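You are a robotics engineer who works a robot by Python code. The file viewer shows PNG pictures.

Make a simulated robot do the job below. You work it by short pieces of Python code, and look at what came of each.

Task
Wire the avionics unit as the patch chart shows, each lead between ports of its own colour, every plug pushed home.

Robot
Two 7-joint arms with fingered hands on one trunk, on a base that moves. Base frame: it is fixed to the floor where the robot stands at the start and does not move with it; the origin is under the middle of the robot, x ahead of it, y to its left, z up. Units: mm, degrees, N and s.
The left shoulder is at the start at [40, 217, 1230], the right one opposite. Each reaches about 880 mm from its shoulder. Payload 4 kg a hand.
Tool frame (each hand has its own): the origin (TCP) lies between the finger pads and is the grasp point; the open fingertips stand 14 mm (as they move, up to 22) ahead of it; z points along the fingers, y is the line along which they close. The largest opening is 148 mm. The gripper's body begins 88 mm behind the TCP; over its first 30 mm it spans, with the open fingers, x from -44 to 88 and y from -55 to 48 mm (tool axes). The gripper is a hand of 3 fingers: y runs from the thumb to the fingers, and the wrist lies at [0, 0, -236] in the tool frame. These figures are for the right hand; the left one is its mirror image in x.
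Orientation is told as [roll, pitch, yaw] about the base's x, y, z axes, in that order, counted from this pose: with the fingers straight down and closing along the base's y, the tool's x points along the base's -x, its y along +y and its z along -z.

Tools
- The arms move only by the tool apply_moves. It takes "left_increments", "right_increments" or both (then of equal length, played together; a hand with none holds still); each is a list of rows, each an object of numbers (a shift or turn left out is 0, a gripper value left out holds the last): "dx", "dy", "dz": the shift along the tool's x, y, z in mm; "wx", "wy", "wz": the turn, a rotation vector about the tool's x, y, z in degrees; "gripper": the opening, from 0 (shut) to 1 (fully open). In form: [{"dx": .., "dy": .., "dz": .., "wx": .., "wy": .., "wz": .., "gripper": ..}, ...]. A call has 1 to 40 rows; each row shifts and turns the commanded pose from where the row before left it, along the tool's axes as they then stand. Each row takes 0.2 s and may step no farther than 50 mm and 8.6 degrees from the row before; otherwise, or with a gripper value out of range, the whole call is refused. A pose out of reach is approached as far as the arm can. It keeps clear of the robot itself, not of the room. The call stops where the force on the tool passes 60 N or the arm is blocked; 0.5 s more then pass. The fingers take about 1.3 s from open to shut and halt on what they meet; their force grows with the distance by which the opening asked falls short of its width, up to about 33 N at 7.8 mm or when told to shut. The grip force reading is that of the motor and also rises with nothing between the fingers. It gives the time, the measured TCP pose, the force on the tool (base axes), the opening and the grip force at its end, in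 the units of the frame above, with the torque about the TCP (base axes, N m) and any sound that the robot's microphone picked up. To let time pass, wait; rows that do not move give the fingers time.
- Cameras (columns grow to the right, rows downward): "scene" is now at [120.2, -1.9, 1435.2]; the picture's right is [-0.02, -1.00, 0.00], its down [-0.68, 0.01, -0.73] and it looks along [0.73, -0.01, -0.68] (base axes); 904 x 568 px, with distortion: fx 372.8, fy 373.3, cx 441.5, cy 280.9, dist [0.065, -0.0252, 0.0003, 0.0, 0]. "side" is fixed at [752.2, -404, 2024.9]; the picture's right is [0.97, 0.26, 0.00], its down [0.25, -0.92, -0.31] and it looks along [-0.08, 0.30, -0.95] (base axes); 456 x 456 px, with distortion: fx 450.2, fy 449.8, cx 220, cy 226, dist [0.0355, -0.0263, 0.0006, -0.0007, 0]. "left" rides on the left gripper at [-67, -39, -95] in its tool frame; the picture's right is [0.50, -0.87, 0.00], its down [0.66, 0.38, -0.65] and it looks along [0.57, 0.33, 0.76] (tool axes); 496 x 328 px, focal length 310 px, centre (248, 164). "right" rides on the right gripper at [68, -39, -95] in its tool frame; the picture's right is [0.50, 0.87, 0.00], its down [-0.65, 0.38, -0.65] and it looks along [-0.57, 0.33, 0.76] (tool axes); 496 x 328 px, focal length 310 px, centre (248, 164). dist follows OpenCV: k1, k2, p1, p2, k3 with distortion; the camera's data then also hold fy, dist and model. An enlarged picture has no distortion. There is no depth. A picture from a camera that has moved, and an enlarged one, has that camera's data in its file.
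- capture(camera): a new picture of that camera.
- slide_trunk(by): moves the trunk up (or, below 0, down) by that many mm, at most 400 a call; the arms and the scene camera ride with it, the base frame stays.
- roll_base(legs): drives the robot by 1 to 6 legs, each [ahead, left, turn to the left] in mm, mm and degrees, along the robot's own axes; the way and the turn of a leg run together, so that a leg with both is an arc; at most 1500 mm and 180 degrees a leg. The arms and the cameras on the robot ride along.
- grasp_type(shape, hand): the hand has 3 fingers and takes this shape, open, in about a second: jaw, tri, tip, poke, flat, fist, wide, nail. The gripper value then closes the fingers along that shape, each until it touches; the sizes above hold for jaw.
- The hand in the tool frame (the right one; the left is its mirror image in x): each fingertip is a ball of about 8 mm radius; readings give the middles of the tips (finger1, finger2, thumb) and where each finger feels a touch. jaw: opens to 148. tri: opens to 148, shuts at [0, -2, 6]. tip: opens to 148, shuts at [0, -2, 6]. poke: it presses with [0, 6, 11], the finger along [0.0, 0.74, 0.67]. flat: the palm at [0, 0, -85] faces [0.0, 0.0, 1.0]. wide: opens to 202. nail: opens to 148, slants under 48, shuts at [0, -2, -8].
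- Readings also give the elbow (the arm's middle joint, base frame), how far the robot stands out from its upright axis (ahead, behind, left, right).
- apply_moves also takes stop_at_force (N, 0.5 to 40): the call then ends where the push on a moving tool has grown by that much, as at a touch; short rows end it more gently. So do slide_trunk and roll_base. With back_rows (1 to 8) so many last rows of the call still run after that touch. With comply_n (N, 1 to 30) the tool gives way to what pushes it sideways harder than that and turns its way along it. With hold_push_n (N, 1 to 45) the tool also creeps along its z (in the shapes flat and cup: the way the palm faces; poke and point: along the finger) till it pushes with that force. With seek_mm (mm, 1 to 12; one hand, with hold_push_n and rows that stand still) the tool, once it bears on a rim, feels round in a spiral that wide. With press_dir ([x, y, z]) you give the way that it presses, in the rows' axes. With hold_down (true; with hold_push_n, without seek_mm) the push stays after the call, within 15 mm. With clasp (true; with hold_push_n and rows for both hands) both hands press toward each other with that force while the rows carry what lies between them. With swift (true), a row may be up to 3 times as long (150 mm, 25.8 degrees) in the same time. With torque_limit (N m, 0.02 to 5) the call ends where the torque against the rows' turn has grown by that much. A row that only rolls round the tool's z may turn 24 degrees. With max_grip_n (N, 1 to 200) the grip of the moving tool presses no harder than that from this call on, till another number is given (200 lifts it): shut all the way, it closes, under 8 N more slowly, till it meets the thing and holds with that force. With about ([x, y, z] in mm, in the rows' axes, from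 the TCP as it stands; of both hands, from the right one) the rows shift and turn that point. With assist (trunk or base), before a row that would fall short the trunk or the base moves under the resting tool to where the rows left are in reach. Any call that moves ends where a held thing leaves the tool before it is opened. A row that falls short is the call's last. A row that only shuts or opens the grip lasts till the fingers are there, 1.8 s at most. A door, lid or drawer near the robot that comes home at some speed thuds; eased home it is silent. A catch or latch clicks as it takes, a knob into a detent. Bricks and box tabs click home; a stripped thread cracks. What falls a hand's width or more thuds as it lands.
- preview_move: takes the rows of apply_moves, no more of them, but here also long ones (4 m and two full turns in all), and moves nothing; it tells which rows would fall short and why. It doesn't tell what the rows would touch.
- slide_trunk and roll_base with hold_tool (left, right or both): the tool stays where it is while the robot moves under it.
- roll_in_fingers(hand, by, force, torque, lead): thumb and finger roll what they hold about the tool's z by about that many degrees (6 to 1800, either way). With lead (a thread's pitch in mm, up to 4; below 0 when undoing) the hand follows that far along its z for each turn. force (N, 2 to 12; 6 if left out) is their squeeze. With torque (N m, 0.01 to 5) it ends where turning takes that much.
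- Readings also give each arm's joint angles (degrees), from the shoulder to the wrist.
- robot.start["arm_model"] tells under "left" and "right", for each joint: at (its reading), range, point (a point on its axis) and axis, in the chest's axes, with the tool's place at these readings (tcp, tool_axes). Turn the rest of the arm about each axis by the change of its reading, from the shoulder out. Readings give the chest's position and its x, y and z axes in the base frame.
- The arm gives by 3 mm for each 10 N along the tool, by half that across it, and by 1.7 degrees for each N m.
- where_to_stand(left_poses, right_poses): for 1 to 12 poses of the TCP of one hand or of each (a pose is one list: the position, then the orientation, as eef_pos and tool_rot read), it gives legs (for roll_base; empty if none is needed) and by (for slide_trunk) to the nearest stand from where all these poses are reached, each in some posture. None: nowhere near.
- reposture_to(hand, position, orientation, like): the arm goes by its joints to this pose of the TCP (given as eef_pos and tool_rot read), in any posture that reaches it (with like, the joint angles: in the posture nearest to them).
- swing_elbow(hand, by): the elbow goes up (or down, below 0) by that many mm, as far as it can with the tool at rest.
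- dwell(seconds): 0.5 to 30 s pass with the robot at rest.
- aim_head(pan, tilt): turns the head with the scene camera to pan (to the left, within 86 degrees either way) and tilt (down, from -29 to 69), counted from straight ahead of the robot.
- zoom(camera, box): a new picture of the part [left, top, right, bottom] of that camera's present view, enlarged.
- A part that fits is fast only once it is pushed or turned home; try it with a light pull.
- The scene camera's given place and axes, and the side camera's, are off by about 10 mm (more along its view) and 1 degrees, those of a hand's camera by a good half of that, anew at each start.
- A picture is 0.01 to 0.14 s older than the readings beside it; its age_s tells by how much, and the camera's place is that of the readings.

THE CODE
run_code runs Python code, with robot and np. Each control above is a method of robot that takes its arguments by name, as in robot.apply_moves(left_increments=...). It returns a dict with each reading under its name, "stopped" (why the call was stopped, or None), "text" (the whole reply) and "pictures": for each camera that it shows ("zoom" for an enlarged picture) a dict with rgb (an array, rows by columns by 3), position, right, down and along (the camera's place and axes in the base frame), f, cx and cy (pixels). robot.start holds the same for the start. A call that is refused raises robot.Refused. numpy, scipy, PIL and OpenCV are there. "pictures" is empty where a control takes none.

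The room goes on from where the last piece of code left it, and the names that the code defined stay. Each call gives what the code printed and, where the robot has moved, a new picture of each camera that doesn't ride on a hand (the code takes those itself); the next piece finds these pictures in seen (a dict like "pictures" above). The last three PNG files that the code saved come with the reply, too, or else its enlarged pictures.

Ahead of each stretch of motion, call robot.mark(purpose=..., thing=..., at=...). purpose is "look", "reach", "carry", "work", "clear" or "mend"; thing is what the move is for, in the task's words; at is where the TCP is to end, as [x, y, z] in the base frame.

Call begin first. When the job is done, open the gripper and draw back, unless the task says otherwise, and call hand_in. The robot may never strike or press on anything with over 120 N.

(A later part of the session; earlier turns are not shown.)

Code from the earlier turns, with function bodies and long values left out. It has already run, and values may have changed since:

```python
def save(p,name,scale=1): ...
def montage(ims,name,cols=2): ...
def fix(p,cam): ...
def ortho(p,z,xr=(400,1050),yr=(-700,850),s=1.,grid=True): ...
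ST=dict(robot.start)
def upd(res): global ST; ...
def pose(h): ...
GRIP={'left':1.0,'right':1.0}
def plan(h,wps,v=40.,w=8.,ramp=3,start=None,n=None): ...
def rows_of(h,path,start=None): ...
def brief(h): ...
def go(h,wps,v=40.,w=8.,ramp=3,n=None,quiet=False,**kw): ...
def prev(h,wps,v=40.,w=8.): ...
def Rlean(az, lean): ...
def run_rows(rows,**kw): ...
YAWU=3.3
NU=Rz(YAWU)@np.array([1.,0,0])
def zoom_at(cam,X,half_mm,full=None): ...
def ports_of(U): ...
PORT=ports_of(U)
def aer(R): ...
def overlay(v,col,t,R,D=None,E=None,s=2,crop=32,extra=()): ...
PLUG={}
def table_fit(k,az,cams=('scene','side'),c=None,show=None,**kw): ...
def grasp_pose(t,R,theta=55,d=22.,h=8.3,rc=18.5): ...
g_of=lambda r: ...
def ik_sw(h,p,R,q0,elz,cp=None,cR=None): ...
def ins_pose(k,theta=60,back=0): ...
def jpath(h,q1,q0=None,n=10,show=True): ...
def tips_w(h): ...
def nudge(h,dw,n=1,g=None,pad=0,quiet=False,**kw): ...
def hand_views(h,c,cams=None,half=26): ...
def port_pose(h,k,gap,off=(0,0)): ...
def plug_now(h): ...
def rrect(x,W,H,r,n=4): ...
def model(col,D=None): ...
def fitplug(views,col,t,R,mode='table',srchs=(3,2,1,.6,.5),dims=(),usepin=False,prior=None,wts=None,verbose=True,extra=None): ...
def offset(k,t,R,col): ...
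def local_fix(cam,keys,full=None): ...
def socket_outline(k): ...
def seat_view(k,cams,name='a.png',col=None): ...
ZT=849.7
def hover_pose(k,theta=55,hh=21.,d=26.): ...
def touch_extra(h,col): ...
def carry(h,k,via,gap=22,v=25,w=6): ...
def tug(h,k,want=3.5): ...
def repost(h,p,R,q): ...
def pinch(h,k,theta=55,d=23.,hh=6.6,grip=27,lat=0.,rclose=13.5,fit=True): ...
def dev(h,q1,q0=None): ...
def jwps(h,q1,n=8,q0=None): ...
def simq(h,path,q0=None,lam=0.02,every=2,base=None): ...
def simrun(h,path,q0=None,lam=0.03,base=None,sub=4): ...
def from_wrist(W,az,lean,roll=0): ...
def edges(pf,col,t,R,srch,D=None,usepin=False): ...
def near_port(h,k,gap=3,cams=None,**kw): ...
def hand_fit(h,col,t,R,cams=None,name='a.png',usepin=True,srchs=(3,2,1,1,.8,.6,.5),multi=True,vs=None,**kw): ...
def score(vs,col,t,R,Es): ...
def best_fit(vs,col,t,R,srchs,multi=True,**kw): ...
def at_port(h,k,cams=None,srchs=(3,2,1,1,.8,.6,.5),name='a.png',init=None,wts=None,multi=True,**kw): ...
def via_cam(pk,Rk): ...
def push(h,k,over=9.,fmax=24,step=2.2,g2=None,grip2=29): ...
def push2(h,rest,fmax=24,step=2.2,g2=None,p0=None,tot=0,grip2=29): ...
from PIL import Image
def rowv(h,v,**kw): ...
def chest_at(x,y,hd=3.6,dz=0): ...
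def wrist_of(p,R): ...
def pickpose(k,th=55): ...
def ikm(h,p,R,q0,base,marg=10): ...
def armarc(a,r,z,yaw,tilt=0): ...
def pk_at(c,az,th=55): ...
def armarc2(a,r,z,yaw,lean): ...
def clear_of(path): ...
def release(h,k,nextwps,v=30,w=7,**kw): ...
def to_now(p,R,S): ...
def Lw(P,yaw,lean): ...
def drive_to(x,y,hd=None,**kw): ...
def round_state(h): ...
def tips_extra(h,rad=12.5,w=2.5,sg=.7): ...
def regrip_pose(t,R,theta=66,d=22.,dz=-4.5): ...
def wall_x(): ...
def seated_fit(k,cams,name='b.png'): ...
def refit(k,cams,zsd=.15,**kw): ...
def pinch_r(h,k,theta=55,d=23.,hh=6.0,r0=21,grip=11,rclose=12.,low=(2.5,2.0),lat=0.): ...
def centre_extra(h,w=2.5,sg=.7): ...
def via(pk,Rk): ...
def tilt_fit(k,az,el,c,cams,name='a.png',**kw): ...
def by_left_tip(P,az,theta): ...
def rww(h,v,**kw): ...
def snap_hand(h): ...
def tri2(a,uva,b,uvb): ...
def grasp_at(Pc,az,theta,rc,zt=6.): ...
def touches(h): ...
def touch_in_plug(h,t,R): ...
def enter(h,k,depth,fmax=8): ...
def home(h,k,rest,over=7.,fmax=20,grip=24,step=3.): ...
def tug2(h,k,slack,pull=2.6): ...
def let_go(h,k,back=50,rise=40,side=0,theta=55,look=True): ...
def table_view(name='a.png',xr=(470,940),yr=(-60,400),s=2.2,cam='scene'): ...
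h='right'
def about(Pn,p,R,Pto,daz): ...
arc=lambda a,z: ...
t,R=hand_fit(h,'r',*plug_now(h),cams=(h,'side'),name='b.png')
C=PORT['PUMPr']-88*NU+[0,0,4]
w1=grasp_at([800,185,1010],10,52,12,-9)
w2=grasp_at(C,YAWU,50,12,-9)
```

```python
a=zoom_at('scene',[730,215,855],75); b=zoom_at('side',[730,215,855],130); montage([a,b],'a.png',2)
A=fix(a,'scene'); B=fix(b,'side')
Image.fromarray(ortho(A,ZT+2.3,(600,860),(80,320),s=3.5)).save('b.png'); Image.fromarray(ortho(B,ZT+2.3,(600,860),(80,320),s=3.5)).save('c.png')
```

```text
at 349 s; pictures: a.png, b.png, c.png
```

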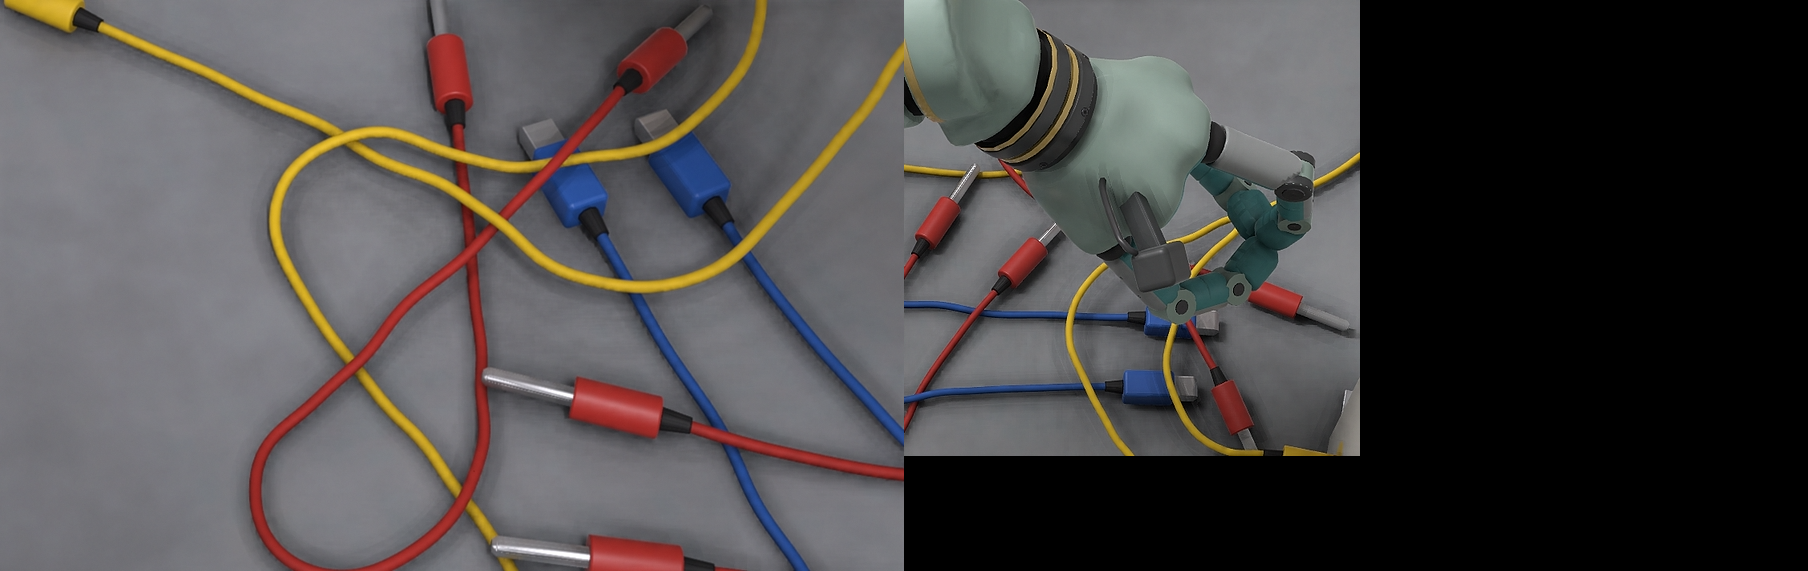

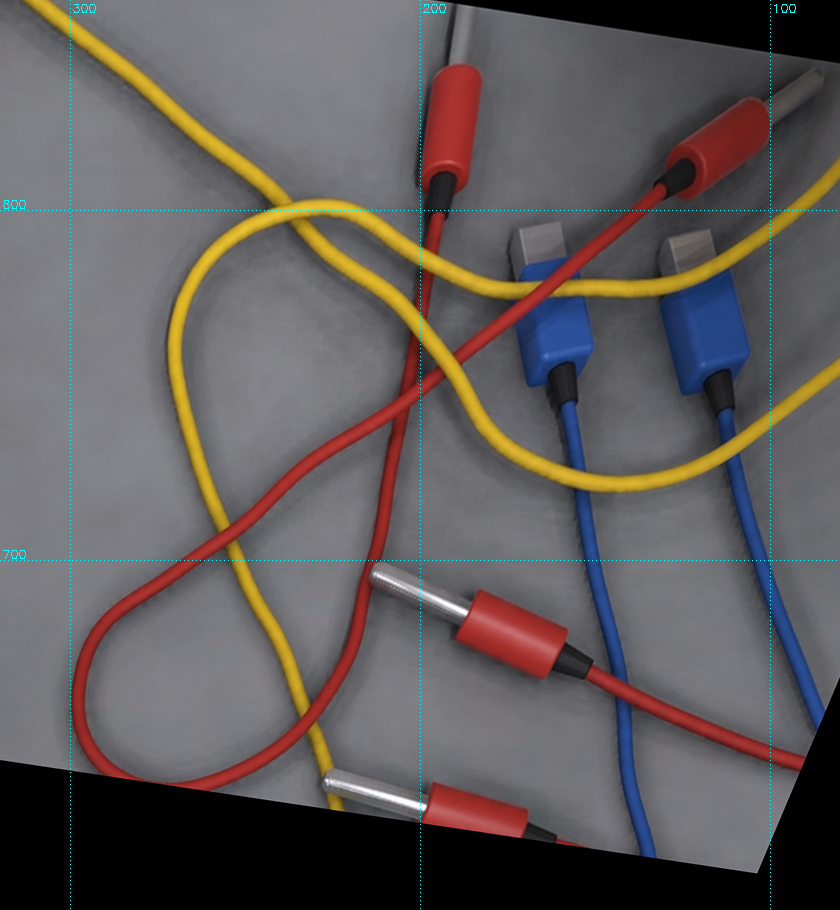

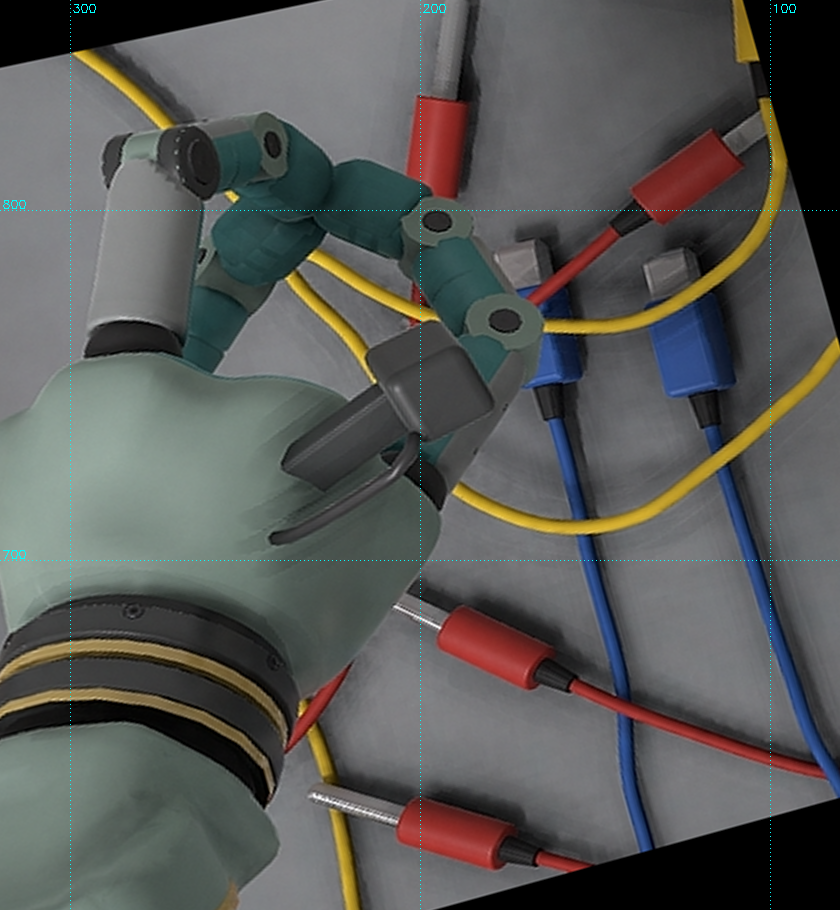

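```python
Pa=np.array([633,272,ZT+8.]); Ra=Rlean(3,4); gp=Pa-Ra@np.array([0,-2,6.]); hov=gp+[0,0,48]
GRIP[h]=0.
wps=[(np.array([715,225,985.]),Rlean(6,28),g_of(30)),(hov,Ra,g_of(60))]
prev(h,wps)
lift=[(gp,Ra,None),(np.array([690,250,1000.]),Rlean(3,30),None),(np.array([720,245,1210.]),Rlean(3,75),None),(np.array([790,480,1200.]),Rlean(35,75),None),(np.array([700,410,1020.]),Rlean(35,45),None),(np.array([605,340,866.]),Rlean(35,10),None)]
pth=plan(h,wps+lift,25,5); Q,Er,El=simrun(h,pth)
for i in range(0,len(pth),3): print(pth[i][0].round(0),Q[i].round(0),Er[i].round(1),El[i].round(0))
prev(h,wps+lift,50,8)
```

```text
9 rows: every row is in reach
right fingertips at the last pose, as now bent (base frame): [[626.0, 263.0, 917.0], [623.0, 279.0, 918.0], [635.0, 273.0, 919.0]]
[ 800.  151. 1006.] [  77.   59. -104.  113.   34.  -58.  -81.] 0.0 [ 474.  -87. 1264.]
[756. 193. 999.] [  81.   54. -107.  119.   53.  -71.  -78.] 0.0 [ 502.  -65. 1277.]
[700. 234. 979.] [  85.   46. -109.  121.   72.  -80.  -73.] 0.0 [ 536.  -30. 1286.]
[648. 263. 945.] [  84.   39. -112.  118.   87.  -81.  -72.] 0.0 [ 561.    6. 1280.]
[631. 272. 877.] [  76.   35. -113.  110.   85.  -77.  -75.] 0.0 [ 563.   26. 1235.]
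[658. 261. 918.] [  79.   39. -112.  117.   76.  -81.  -68.] 0.0 [ 556.    5. 1256.]
[686. 251. 986.] [  85.   44. -110.  126.   69.  -87.  -60.] 0.0 [ 545.  -18. 1284.]
[ 699.  248. 1059.] [  89.   46. -109.  136.   64.  -99.  -49.] 0.0 [ 539.  -28. 1307.]
[ 706.  246. 1133.] [  93.   46. -108.  144.   61. -114.  -37.] 1.6 [ 540.  -28. 1325.]
[ 714.  245. 1200.] [  94.   46. -108.  144.   54. -125.  -32.] 37.7 [ 538.  -30. 1332.]
[ 739.  288. 1209.] [  95.   44. -113.  143.   33. -109.  -41.] 0.0 [ 545.  -21. 1333.]
[ 760.  360. 1208.] [  96.   36. -114.  136.   27.  -97.  -45.] 0.0 [ 572.   22. 1342.]
[ 778.  432. 1205.] [  98.   28. -114.  126.   23.  -83.  -49.] 0.0 [ 592.   67. 1355.]
[ 784.  475. 1185.] [ 101.   25. -117.  119.   22.  -63.  -55.] 0.0 [ 597.   87. 1374.]
[ 753.  451. 1122.] [ 100.   26. -122.  123.   27.  -64.  -57.] 0.0 [ 596.   82. 1368.]
[ 721.  426. 1059.] [  99.   25. -126.  125.   32.  -65.  -57.] 0.0 [ 598.   84. 1355.]
[687. 400. 998.] [  97.   23. -131.  125.   38.  -63.  -59.] 0.0 [ 602.   92. 1344.]
[652. 374. 938.] [  96.   20. -137.  122.   46.  -56.  -64.] 0.0 [ 607.  111. 1336.]
[615. 347. 881.] [  95.   14. -144.  116.   56.  -47.  -73.] 0.0 [ 614.  143. 1326.]
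33 rows: right hand would fall short: row 15, 16, 17 (row 15: joint 4 at its end (1 is at the shoulder); short by 17.0 mm and 3.0 degrees; another posture of the arm reaches the last pose; with assist the robot looks for a place from which the rows are in reach)
right fingertips at the last pose, as now bent (base frame): [[606.0, 331.0, 872.0], [595.0, 343.0, 872.0], [608.0, 343.0, 874.0]]
at 349 s; pictures: scene, side
```

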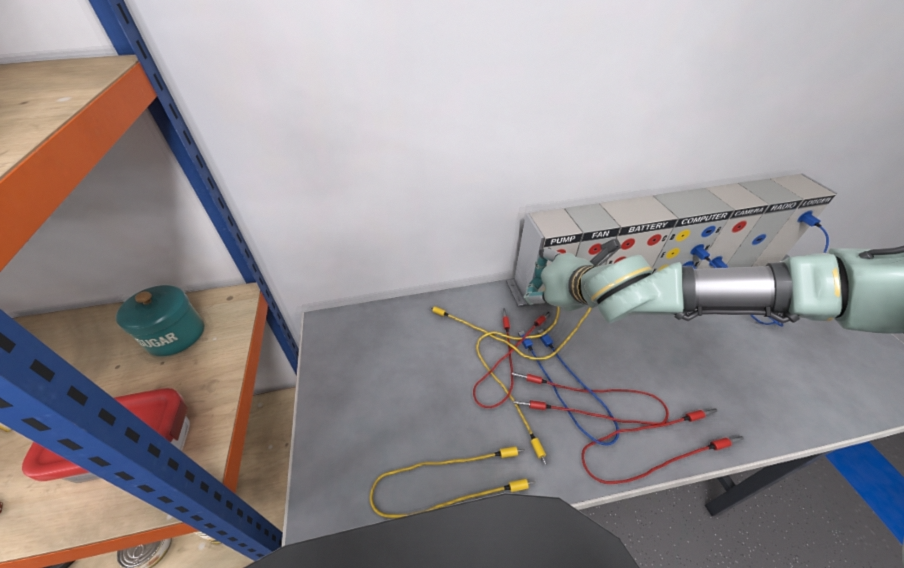

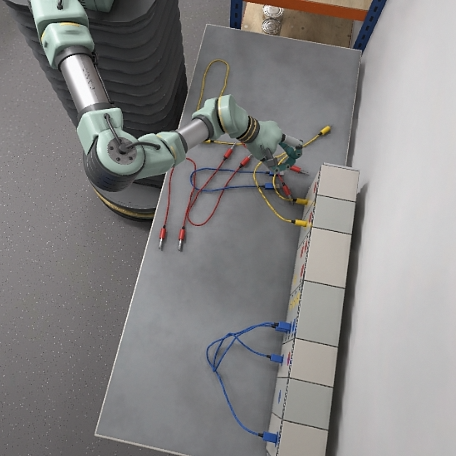

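```python
robot.mark(purpose='mend',thing='red lead, to lift it out of the yellow leads',at=gp.round().tolist())
go(h,wps,v=34,w=6.5,ramp=3)
res=upd(robot.grasp_type(shape='jaw',hand='right')); GRIP[h]=1.0; print(res['stopped']); brief(h)
hc=fix(robot.capture(camera='right')['pictures']['right'],'right'); sc=fix(zoom_at('scene',[650,265,852],45),'scene'); sd=fix(zoom_at('side',[650,265,852],80),'side')
montage([ortho(v,ZT+2.3,(590,730),(200,330),s=4) for v in (hc,sc,sd)],'a.png',3)
```

```text
right t 351.5 pos [629.3 272.6 912.6] rpy [-4.1  0.1 92.7] F [0.5 0.  0.1] M [-0.04 -0.02  0.  ] open 103.5 gf 0.1
   q [  80.   37. -111.  116.   88.  -82.  -71.] elbow [ 565.   17. 1255.] tips [[47.9, 28.1, 5.7], [-47.7, 27.0, 6.5], [0.6, -55.6, 7.0]] {}
None
right t 352.4 pos [629.4 272.6 912.8] rpy [-4.2  0.  92.7] F [-0.1  0.7  0.4] M [ 0.01  0.02 -0.03] open 144.8 gf 0.0
   q [  80.   37. -111.  116.   88.  -82.  -71.] elbow [ 565.   17. 1255.] tips [[70.8, 41.5, 5.0], [-71.0, 41.4, 5.9], [0.2, -81.5, 5.4]] {}
at 352 s; pictures: scene, side, a.png
```

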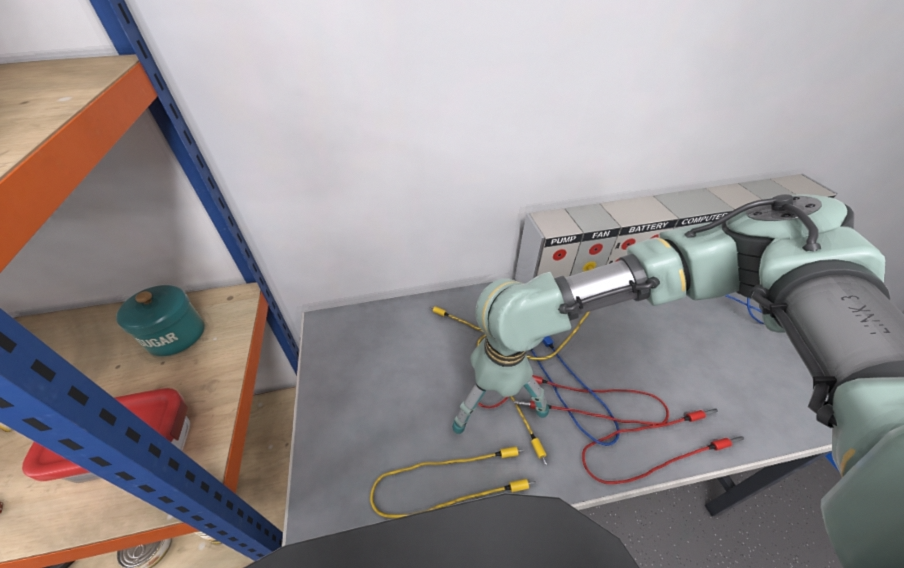

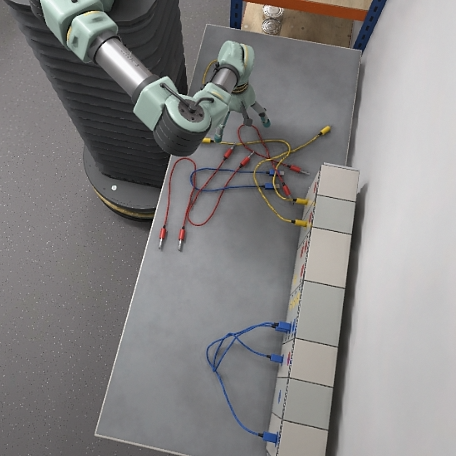

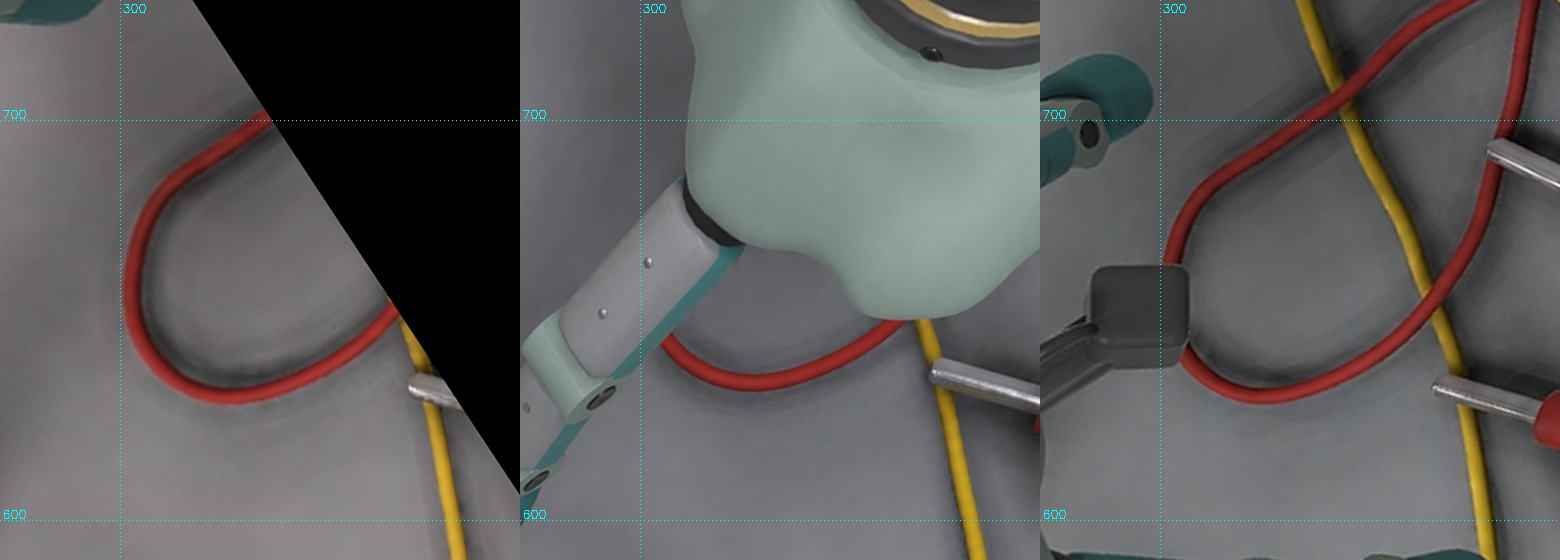

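```python
Pa=np.array([631.6,273,ZT+7.3]); Ra=Rlean(0,1); gp=Pa-Ra@np.array([0,-2.7,6.])
path=plan(h,[(gp+[0,0,20],Ra,None),(gp,Ra,None)],v=6.5,w=2.5,ramp=2)
n=len(path); gs=np.interp(np.arange(n),[0,2,5,n-1],[g_of(60),g_of(34),g_of(21),g_of(19)])
path=[(p,R_,float(g)) for (p,R_,_),g in zip(path,gs)]; print(n)
run_rows({h:rows_of(h,path)+[dict(dx=0.)]*2}); brief(h); touches(h); print(ST.get('right_mean force'))
save(zoom_at('right',Pa,35),'a.png',2)
```

```text
10
right t 355.4 pos [629.2 274.  863.9] rpy [-1.2  0.  90.2] F [-0.2 -1.1  7.8] M [0.02 0.01 0.01] open 21.4 gf 0.1
   q [  74.   35. -111.  108.   87.  -78.  -75.] elbow [ 567.   28. 1226.] tips [[17.6, 10.6, 5.2], [-17.4, 9.6, 5.9], [-0.1, -19.7, 6.2]] {'right_touch': [[13.6, 13.3, 15.3], [-13.0, 13.5, 15.2], [0.3, -20.0, 14.1]]}
  tip [17.6, 10.6, 5.2] h 8.8 touch offset ([-4.0, 2.7, 10.1], 'h', np.float64(-1.4))
  tip [-17.4, 9.6, 5.9] h 8.1 touch offset ([4.4, 3.9, 9.3], 'h', np.float64(-1.3))
  tip [-0.1, -19.7, 6.2] h 8.4 touch offset ([0.4, -0.3, 7.9], 'h', np.float64(0.5))
[-0.02, -0.16, 2.29]
at 355 s; pictures: scene, side, a.png
```

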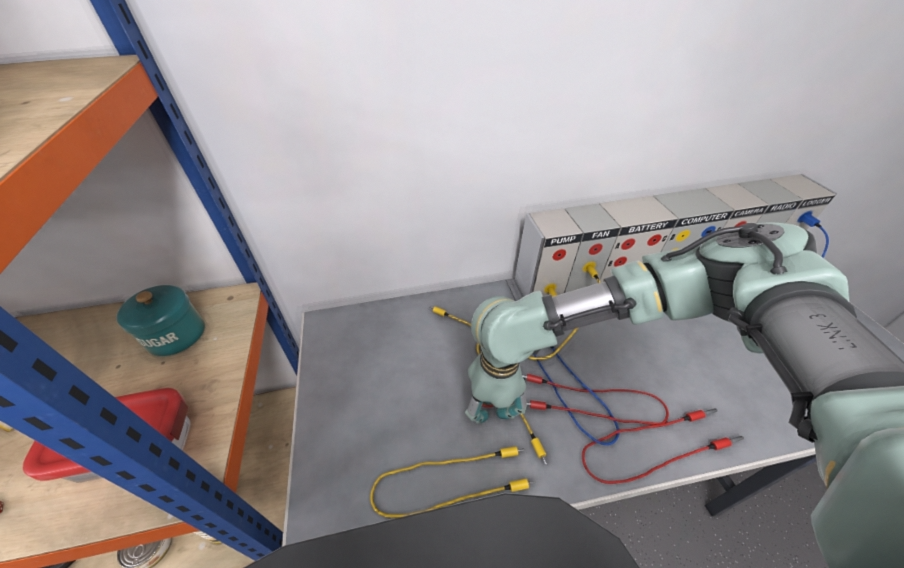

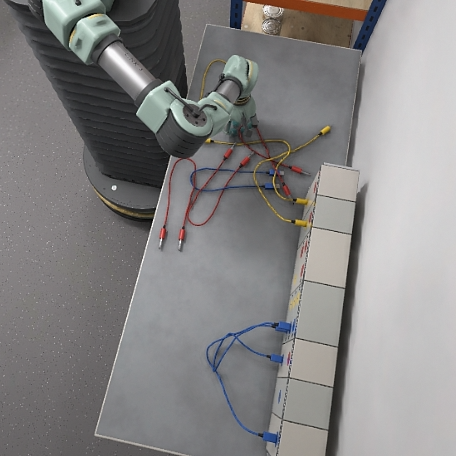

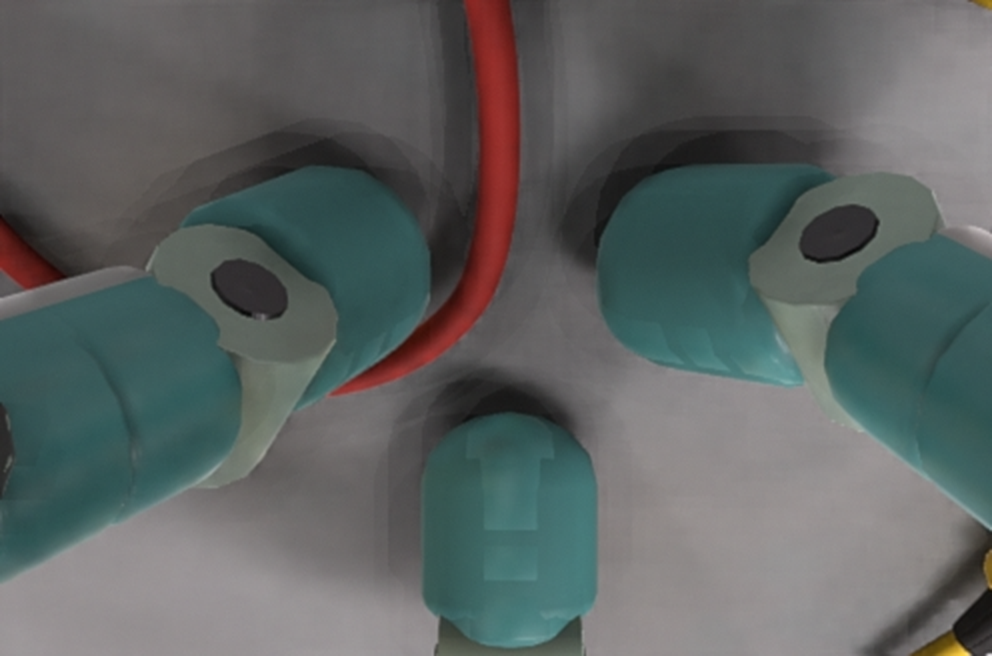

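```python
run_rows({h:[dict(dx=0.,gripper=0.)]},max_grip_n=10,hold_push_n=2); brief(h); touches(h)
a=zoom_at('right',Pa,35)
p,R=pose(h)
go(h,[(p+[4,-2,18],R,None),(np.array([655,258,925.]),Rlean(0,8),None)],v=12,w=3,ramp=3); touches(h)
montage([a,robot.capture(camera='right')['pictures']['right']],'a.png',2)
table_view('c.png',xr=(470,940),yr=(-60,420),s=2.1,cam='side')
```

```text
right t 356.2 pos [629.1 272.3 865.2] rpy [-1.  -0.1 90.1] F [-0.1 -0.2  5.2] M [-0.01  0.04  0.02] open 3.2 gf 0.0
   q [  74.   35. -111.  108.   88.  -78.  -75.] elbow [ 565.   30. 1224.] tips [[11.8, 6.3, 6.4], [-10.5, 7.0, 5.9], [0.5, -7.7, 7.2]] {'right_touch': [[8.4, 10.0, 15.5], [-7.5, 9.4, 14.9], None]}
  tip [11.8, 6.3, 6.4] h 9.0 touch offset ([-3.4, 3.7, 9.1], 'h', np.float64(-0.2))
  tip [-10.5, 7.0, 5.9] h 9.5 touch offset ([3.0, 2.4, 9.0], 'h', np.float64(0.5))
  tip [0.5, -7.7, 7.2] h 8.4 touch offset None
right t 358.5 pos [654.6 259.9 922.6] rpy [-7.9  0.1 90.2] F [-0.3 -0.4  0.5] M [ 0.   -0.01  0.01] open 0.3 gf 9.9
   q [  81.   39. -110.  115.   87.  -82.  -70.] elbow [ 560.    6. 1262.] tips [[8.7, 6.4, 7.9], [-7.6, 6.3, 7.3], [0.2, -5.1, 7.5]] {}
at 359 s; pictures: scene, side, a.png, c.png
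```

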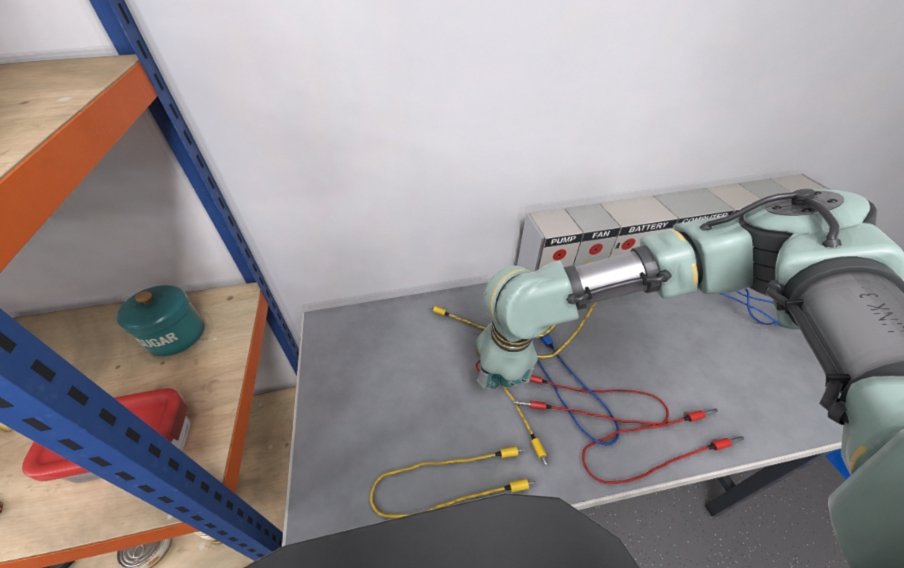

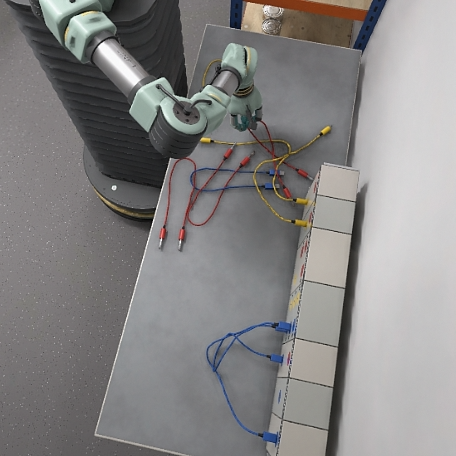

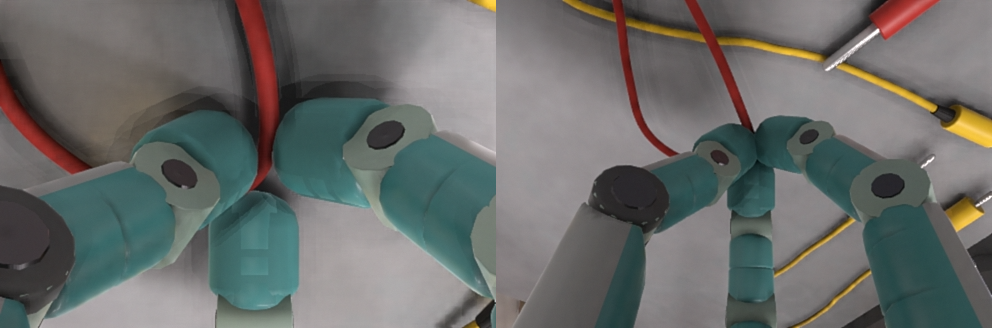

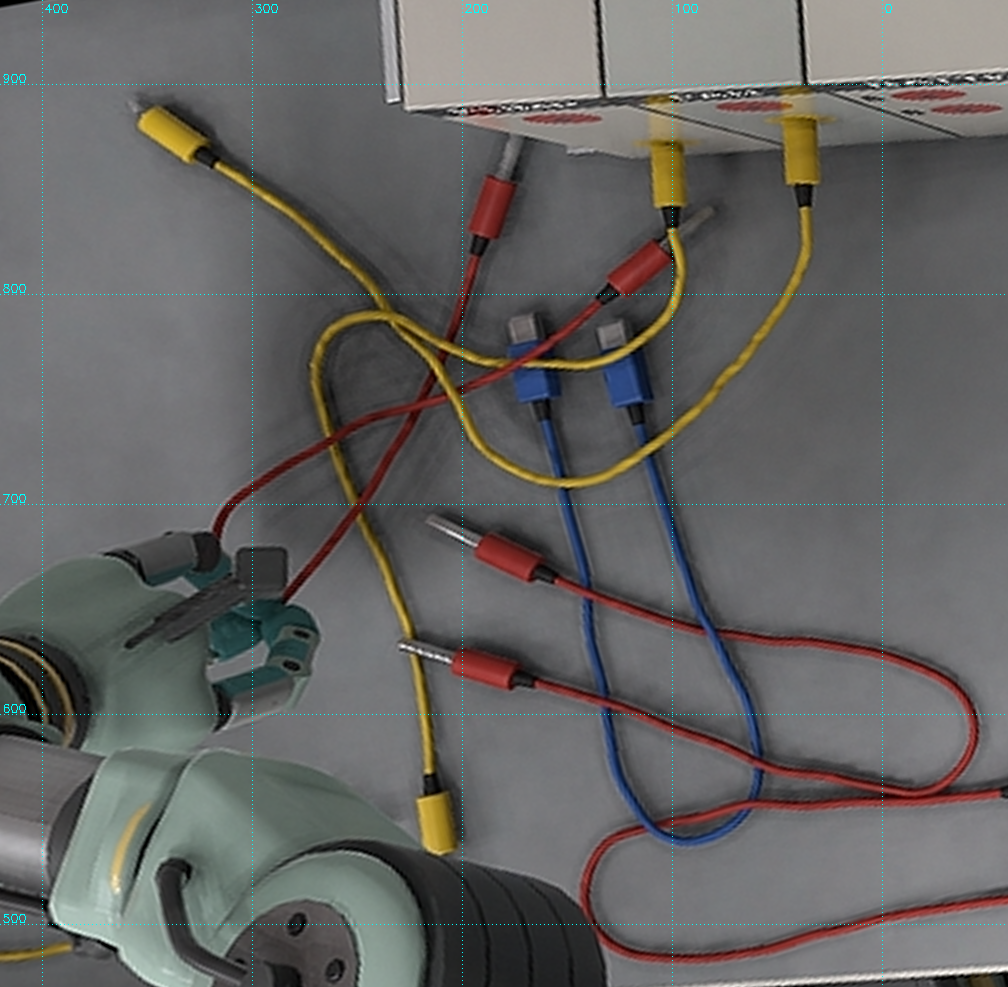

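```python
robot.mark(purpose='mend',thing='lift the red lead out of the yellow leads',at=[725,240,1130])
wps=[(np.array([690,245,1020.]),Rlean(0,25),None),(np.array([722,240,1125.]),Rlean(2,42),None)]
prev(h,wps)
go(h,wps,v=16,w=4,ramp=3); touches(h)
a=zoom_at('scene',[760,200,940],130); b=zoom_at('side',[760,200,900],160)
montage([a,b],'a.png',2); save(robot.capture(camera='right')['pictures']['right'],'b.png',2)
```

```text
8 rows: every row is in reach
right fingertips at the last pose, as now bent (base frame): [[722.0, 230.0, 1117.0], [722.0, 247.0, 1117.0], [730.0, 239.0, 1124.0]]
right t 362.5 pos [ 722.3  237.8 1127.9] rpy [-42.1   0.   91.7] F [-0.1  0.  -0.2] M [ 0.06  0.05 -0.02] open 0.3 gf 10.1
   q [  99.   48. -105.  136.   75.  -97.  -55.] elbow [ 532.  -40. 1353.] tips [[7.8, 4.6, 7.1], [-7.6, 6.8, 7.4], [0.2, -5.1, 7.5]] {}
at 363 s; pictures: scene, side, a.png, b.png
```

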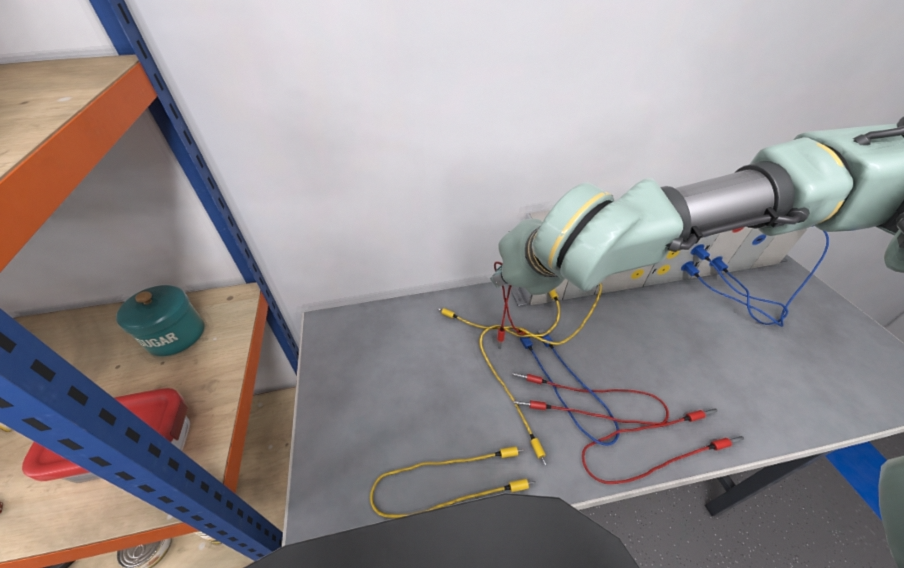

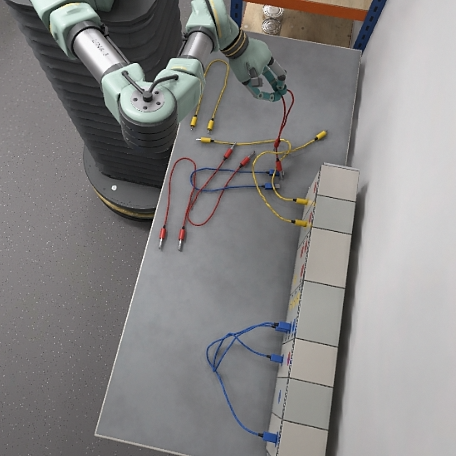

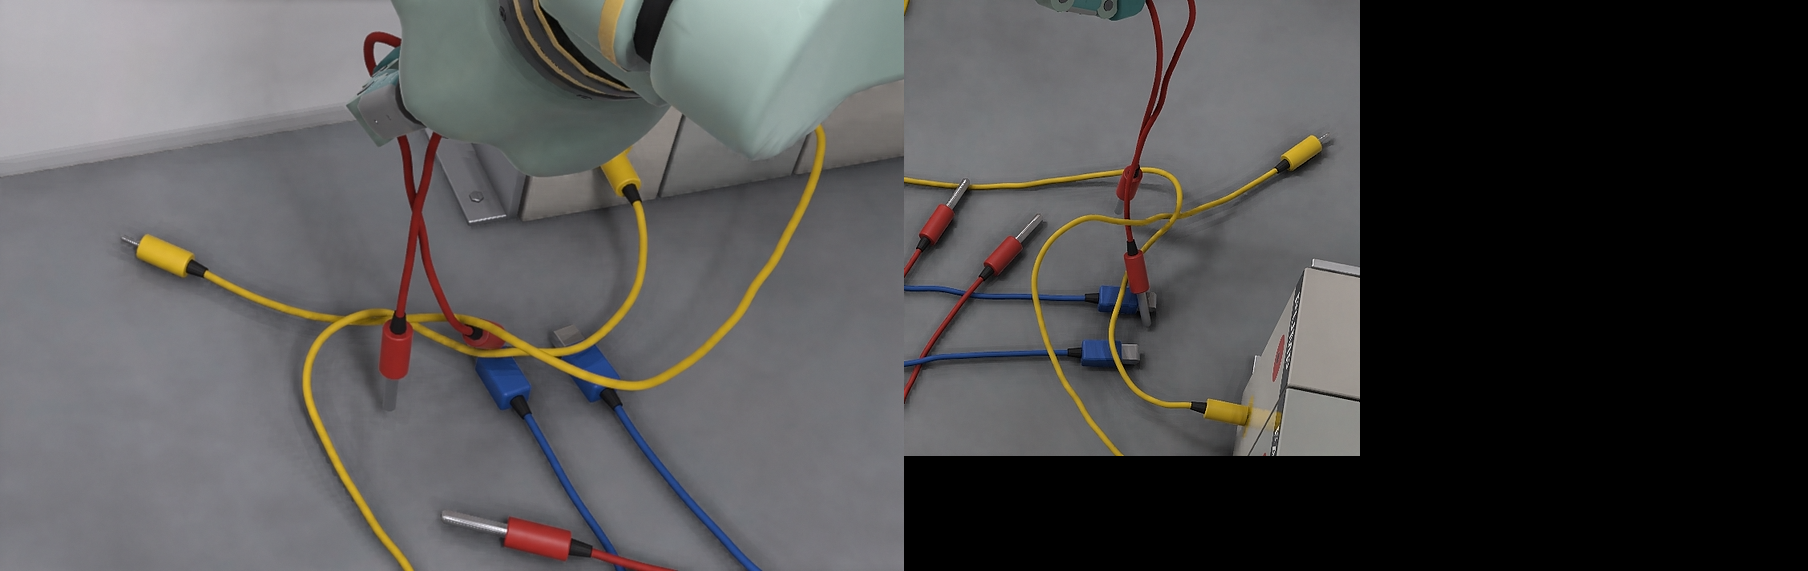

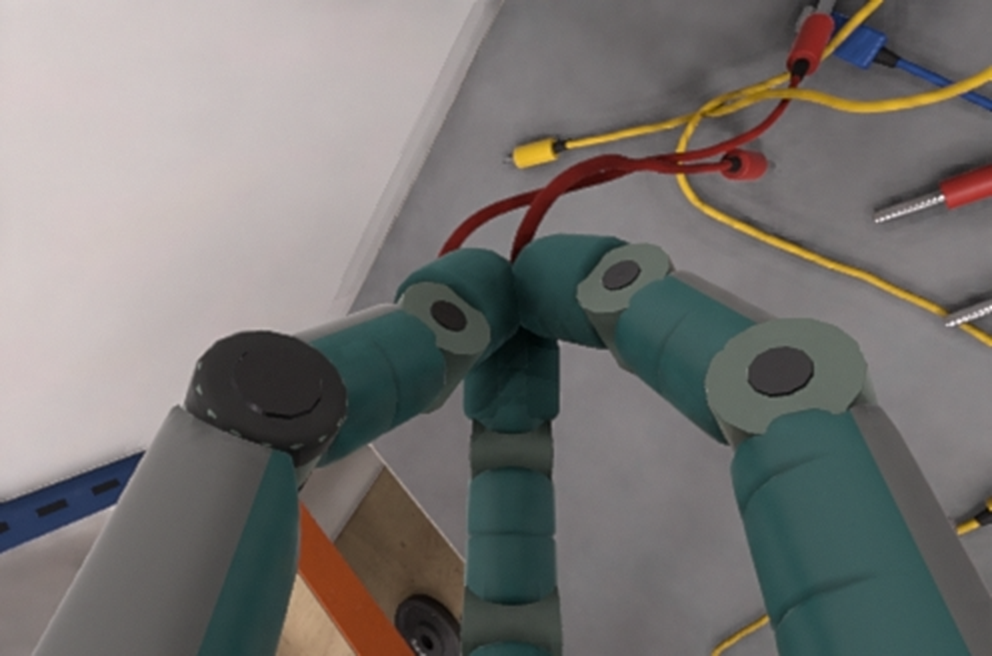

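```python
wps=[(np.array([728,258,1215.]),Rlean(6,40),None)]
prev(h,wps)
go(h,wps,v=14,w=4,ramp=3); touches(h)
a=zoom_at('scene',[760,200,940],130); b=zoom_at('side',[760,200,900],160)
montage([a,b],'a.png',2); save(robot.capture(camera='right')['pictures']['right'],'b.png',2)
```

```text
5 rows: every row is in reach
right fingertips at the last pose, as now bent (base frame): [[730.0, 251.0, 1205.0], [727.0, 266.0, 1204.0], [736.0, 260.0, 1211.0]]
right t 366.2 pos [ 728.   257.9 1214.1] rpy [-40.1   0.   95.9] F [ 0.3 -0.3 -1.2] M [0.   0.04 0.  ] open 0.3 gf 10.1
   q [ 111.   47. -100.  131.   93.  -95.  -66.] elbow [ 523.  -33. 1414.] tips [[7.8, 4.6, 7.1], [-7.6, 6.8, 7.4], [-0.2, -3.7, 6.5]] {}
at 367 s; pictures: scene, side, a.png, b.png
```

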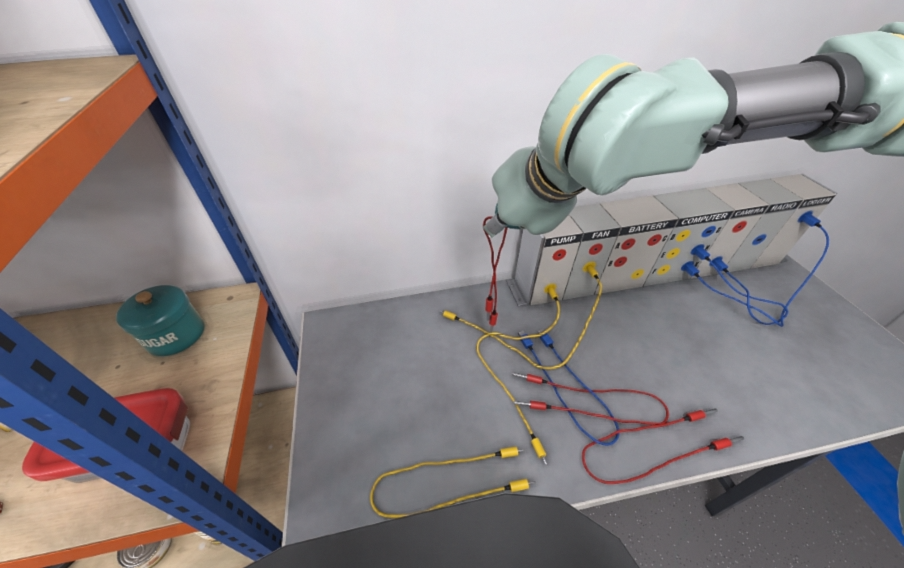

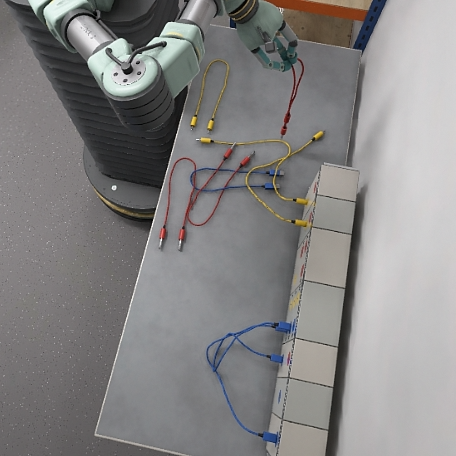

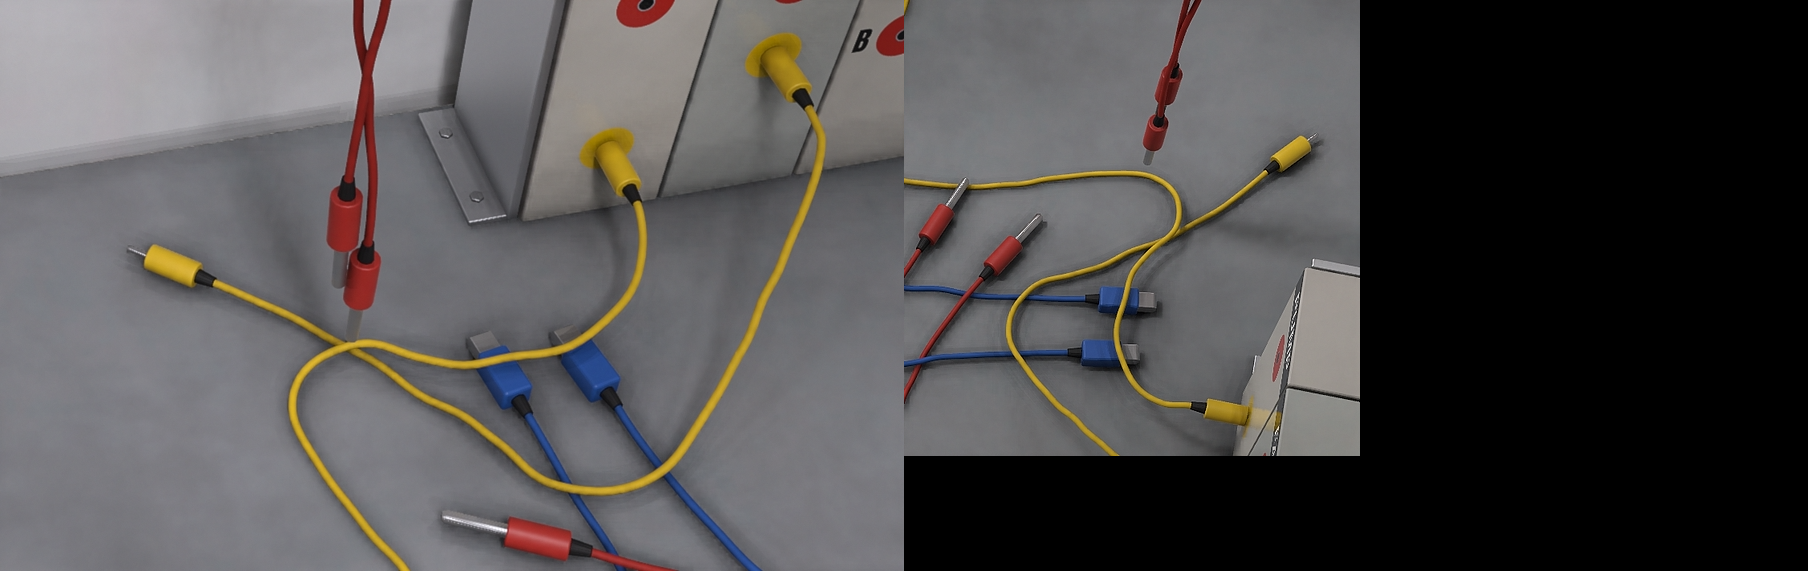

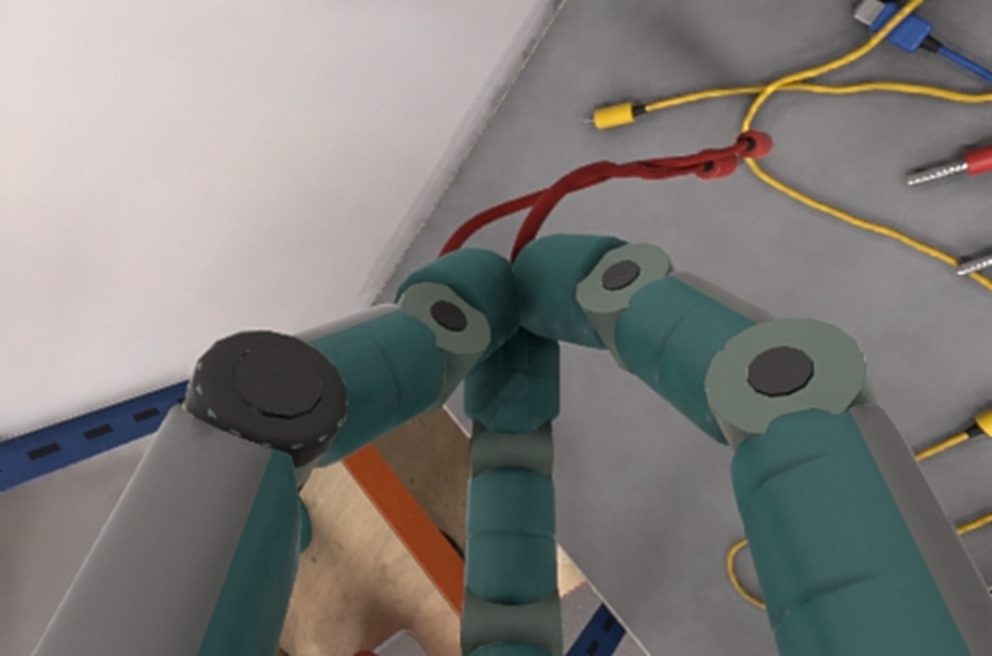

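```python
A=fix(a,'scene'); B=fix(b,'side')
print(tri2(A,(352,340),B,(243,163)))
print(tri2(A,(362,283),B,(251,135)), tri2(A,(345,220),B,(265,88)))
table_view('c.png',xr=(440,950),yr=(100,680),s=1.7,cam='scene')
```

```text
(array([758.628, 246.081, 910.884]), np.float64(0.06986101085652235))
(array([758.889, 244.654, 951.697]), np.float64(0.21498992528157712)) (array([759.759, 255.382, 994.756]), np.float64(0.43094432035608976))
at 367 s; pictures: c.png
```

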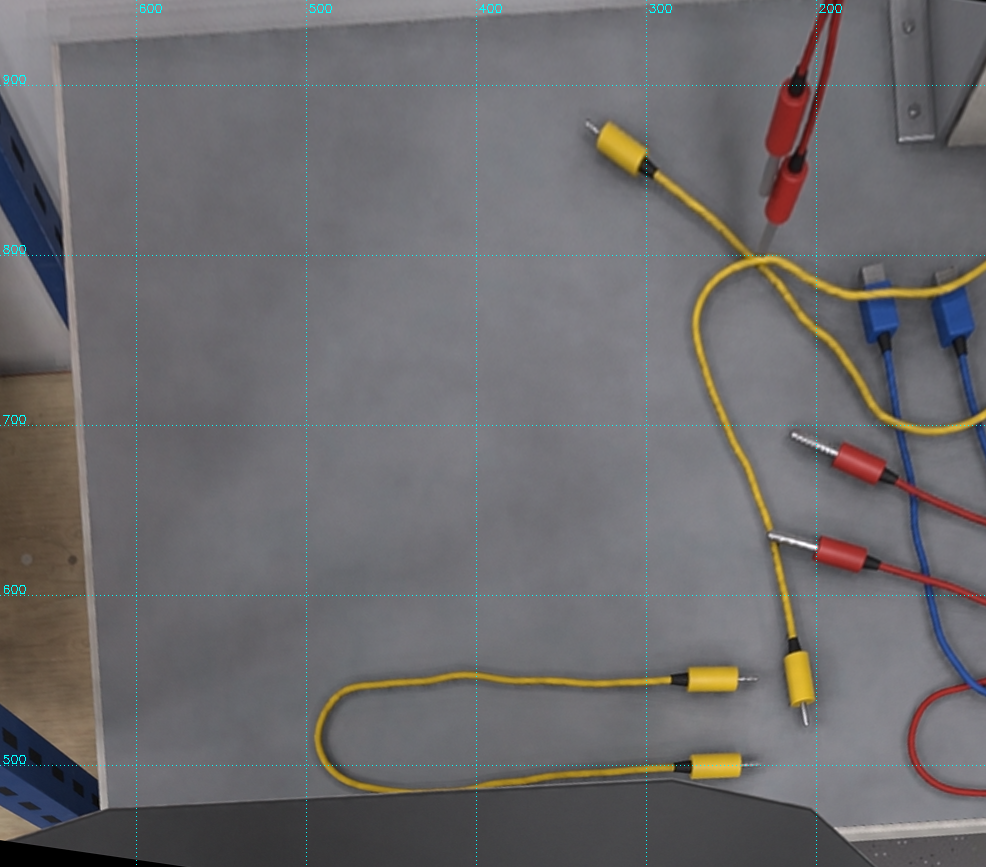

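```python
robot.mark(purpose='mend',thing='lay the red lead out on the clear part of the table',at=[603,432,868])
wps=[(np.array([790,360,1205.]),Rlean(18,44),None),(np.array([830,425,1160.]),Rlean(25,46),None),(np.array([822,462,1135.]),Rlean(25,45),None),(np.array([792,530,1112.]),Rlean(27,43),None)]
prev(h,wps)
go(h,wps,v=16,w=4,ramp=4)
a=zoom_at('scene',[830,480,900],110); b=zoom_at('side',[830,480,900],160)
montage([a,b],'a.png',2); save(robot.capture(camera='right')['pictures']['right'],'b.png',2)
```

```text
11 rows: every row is in reach
right fingertips at the last pose, as now bent (base frame): [[795.0, 525.0, 1103.0], [787.0, 538.0, 1102.0], [797.0, 535.0, 1109.0]]
right t 372.0 pos [ 789.9  529.8 1111.7] rpy [-43.   -0.2 117.1] F [-0.1 -0.3  0.5] M [0.   0.   0.01] open 0.3 gf 9.4
   q [ 90.  11. -97.  99.  70. -80. -82.] elbow [ 624.  176. 1316.] tips [[7.1, 3.4, 6.3], [-7.6, 6.8, 7.4], [-0.2, -3.7, 6.5]] {}
at 373 s; pictures: scene, side, a.png, b.png
```

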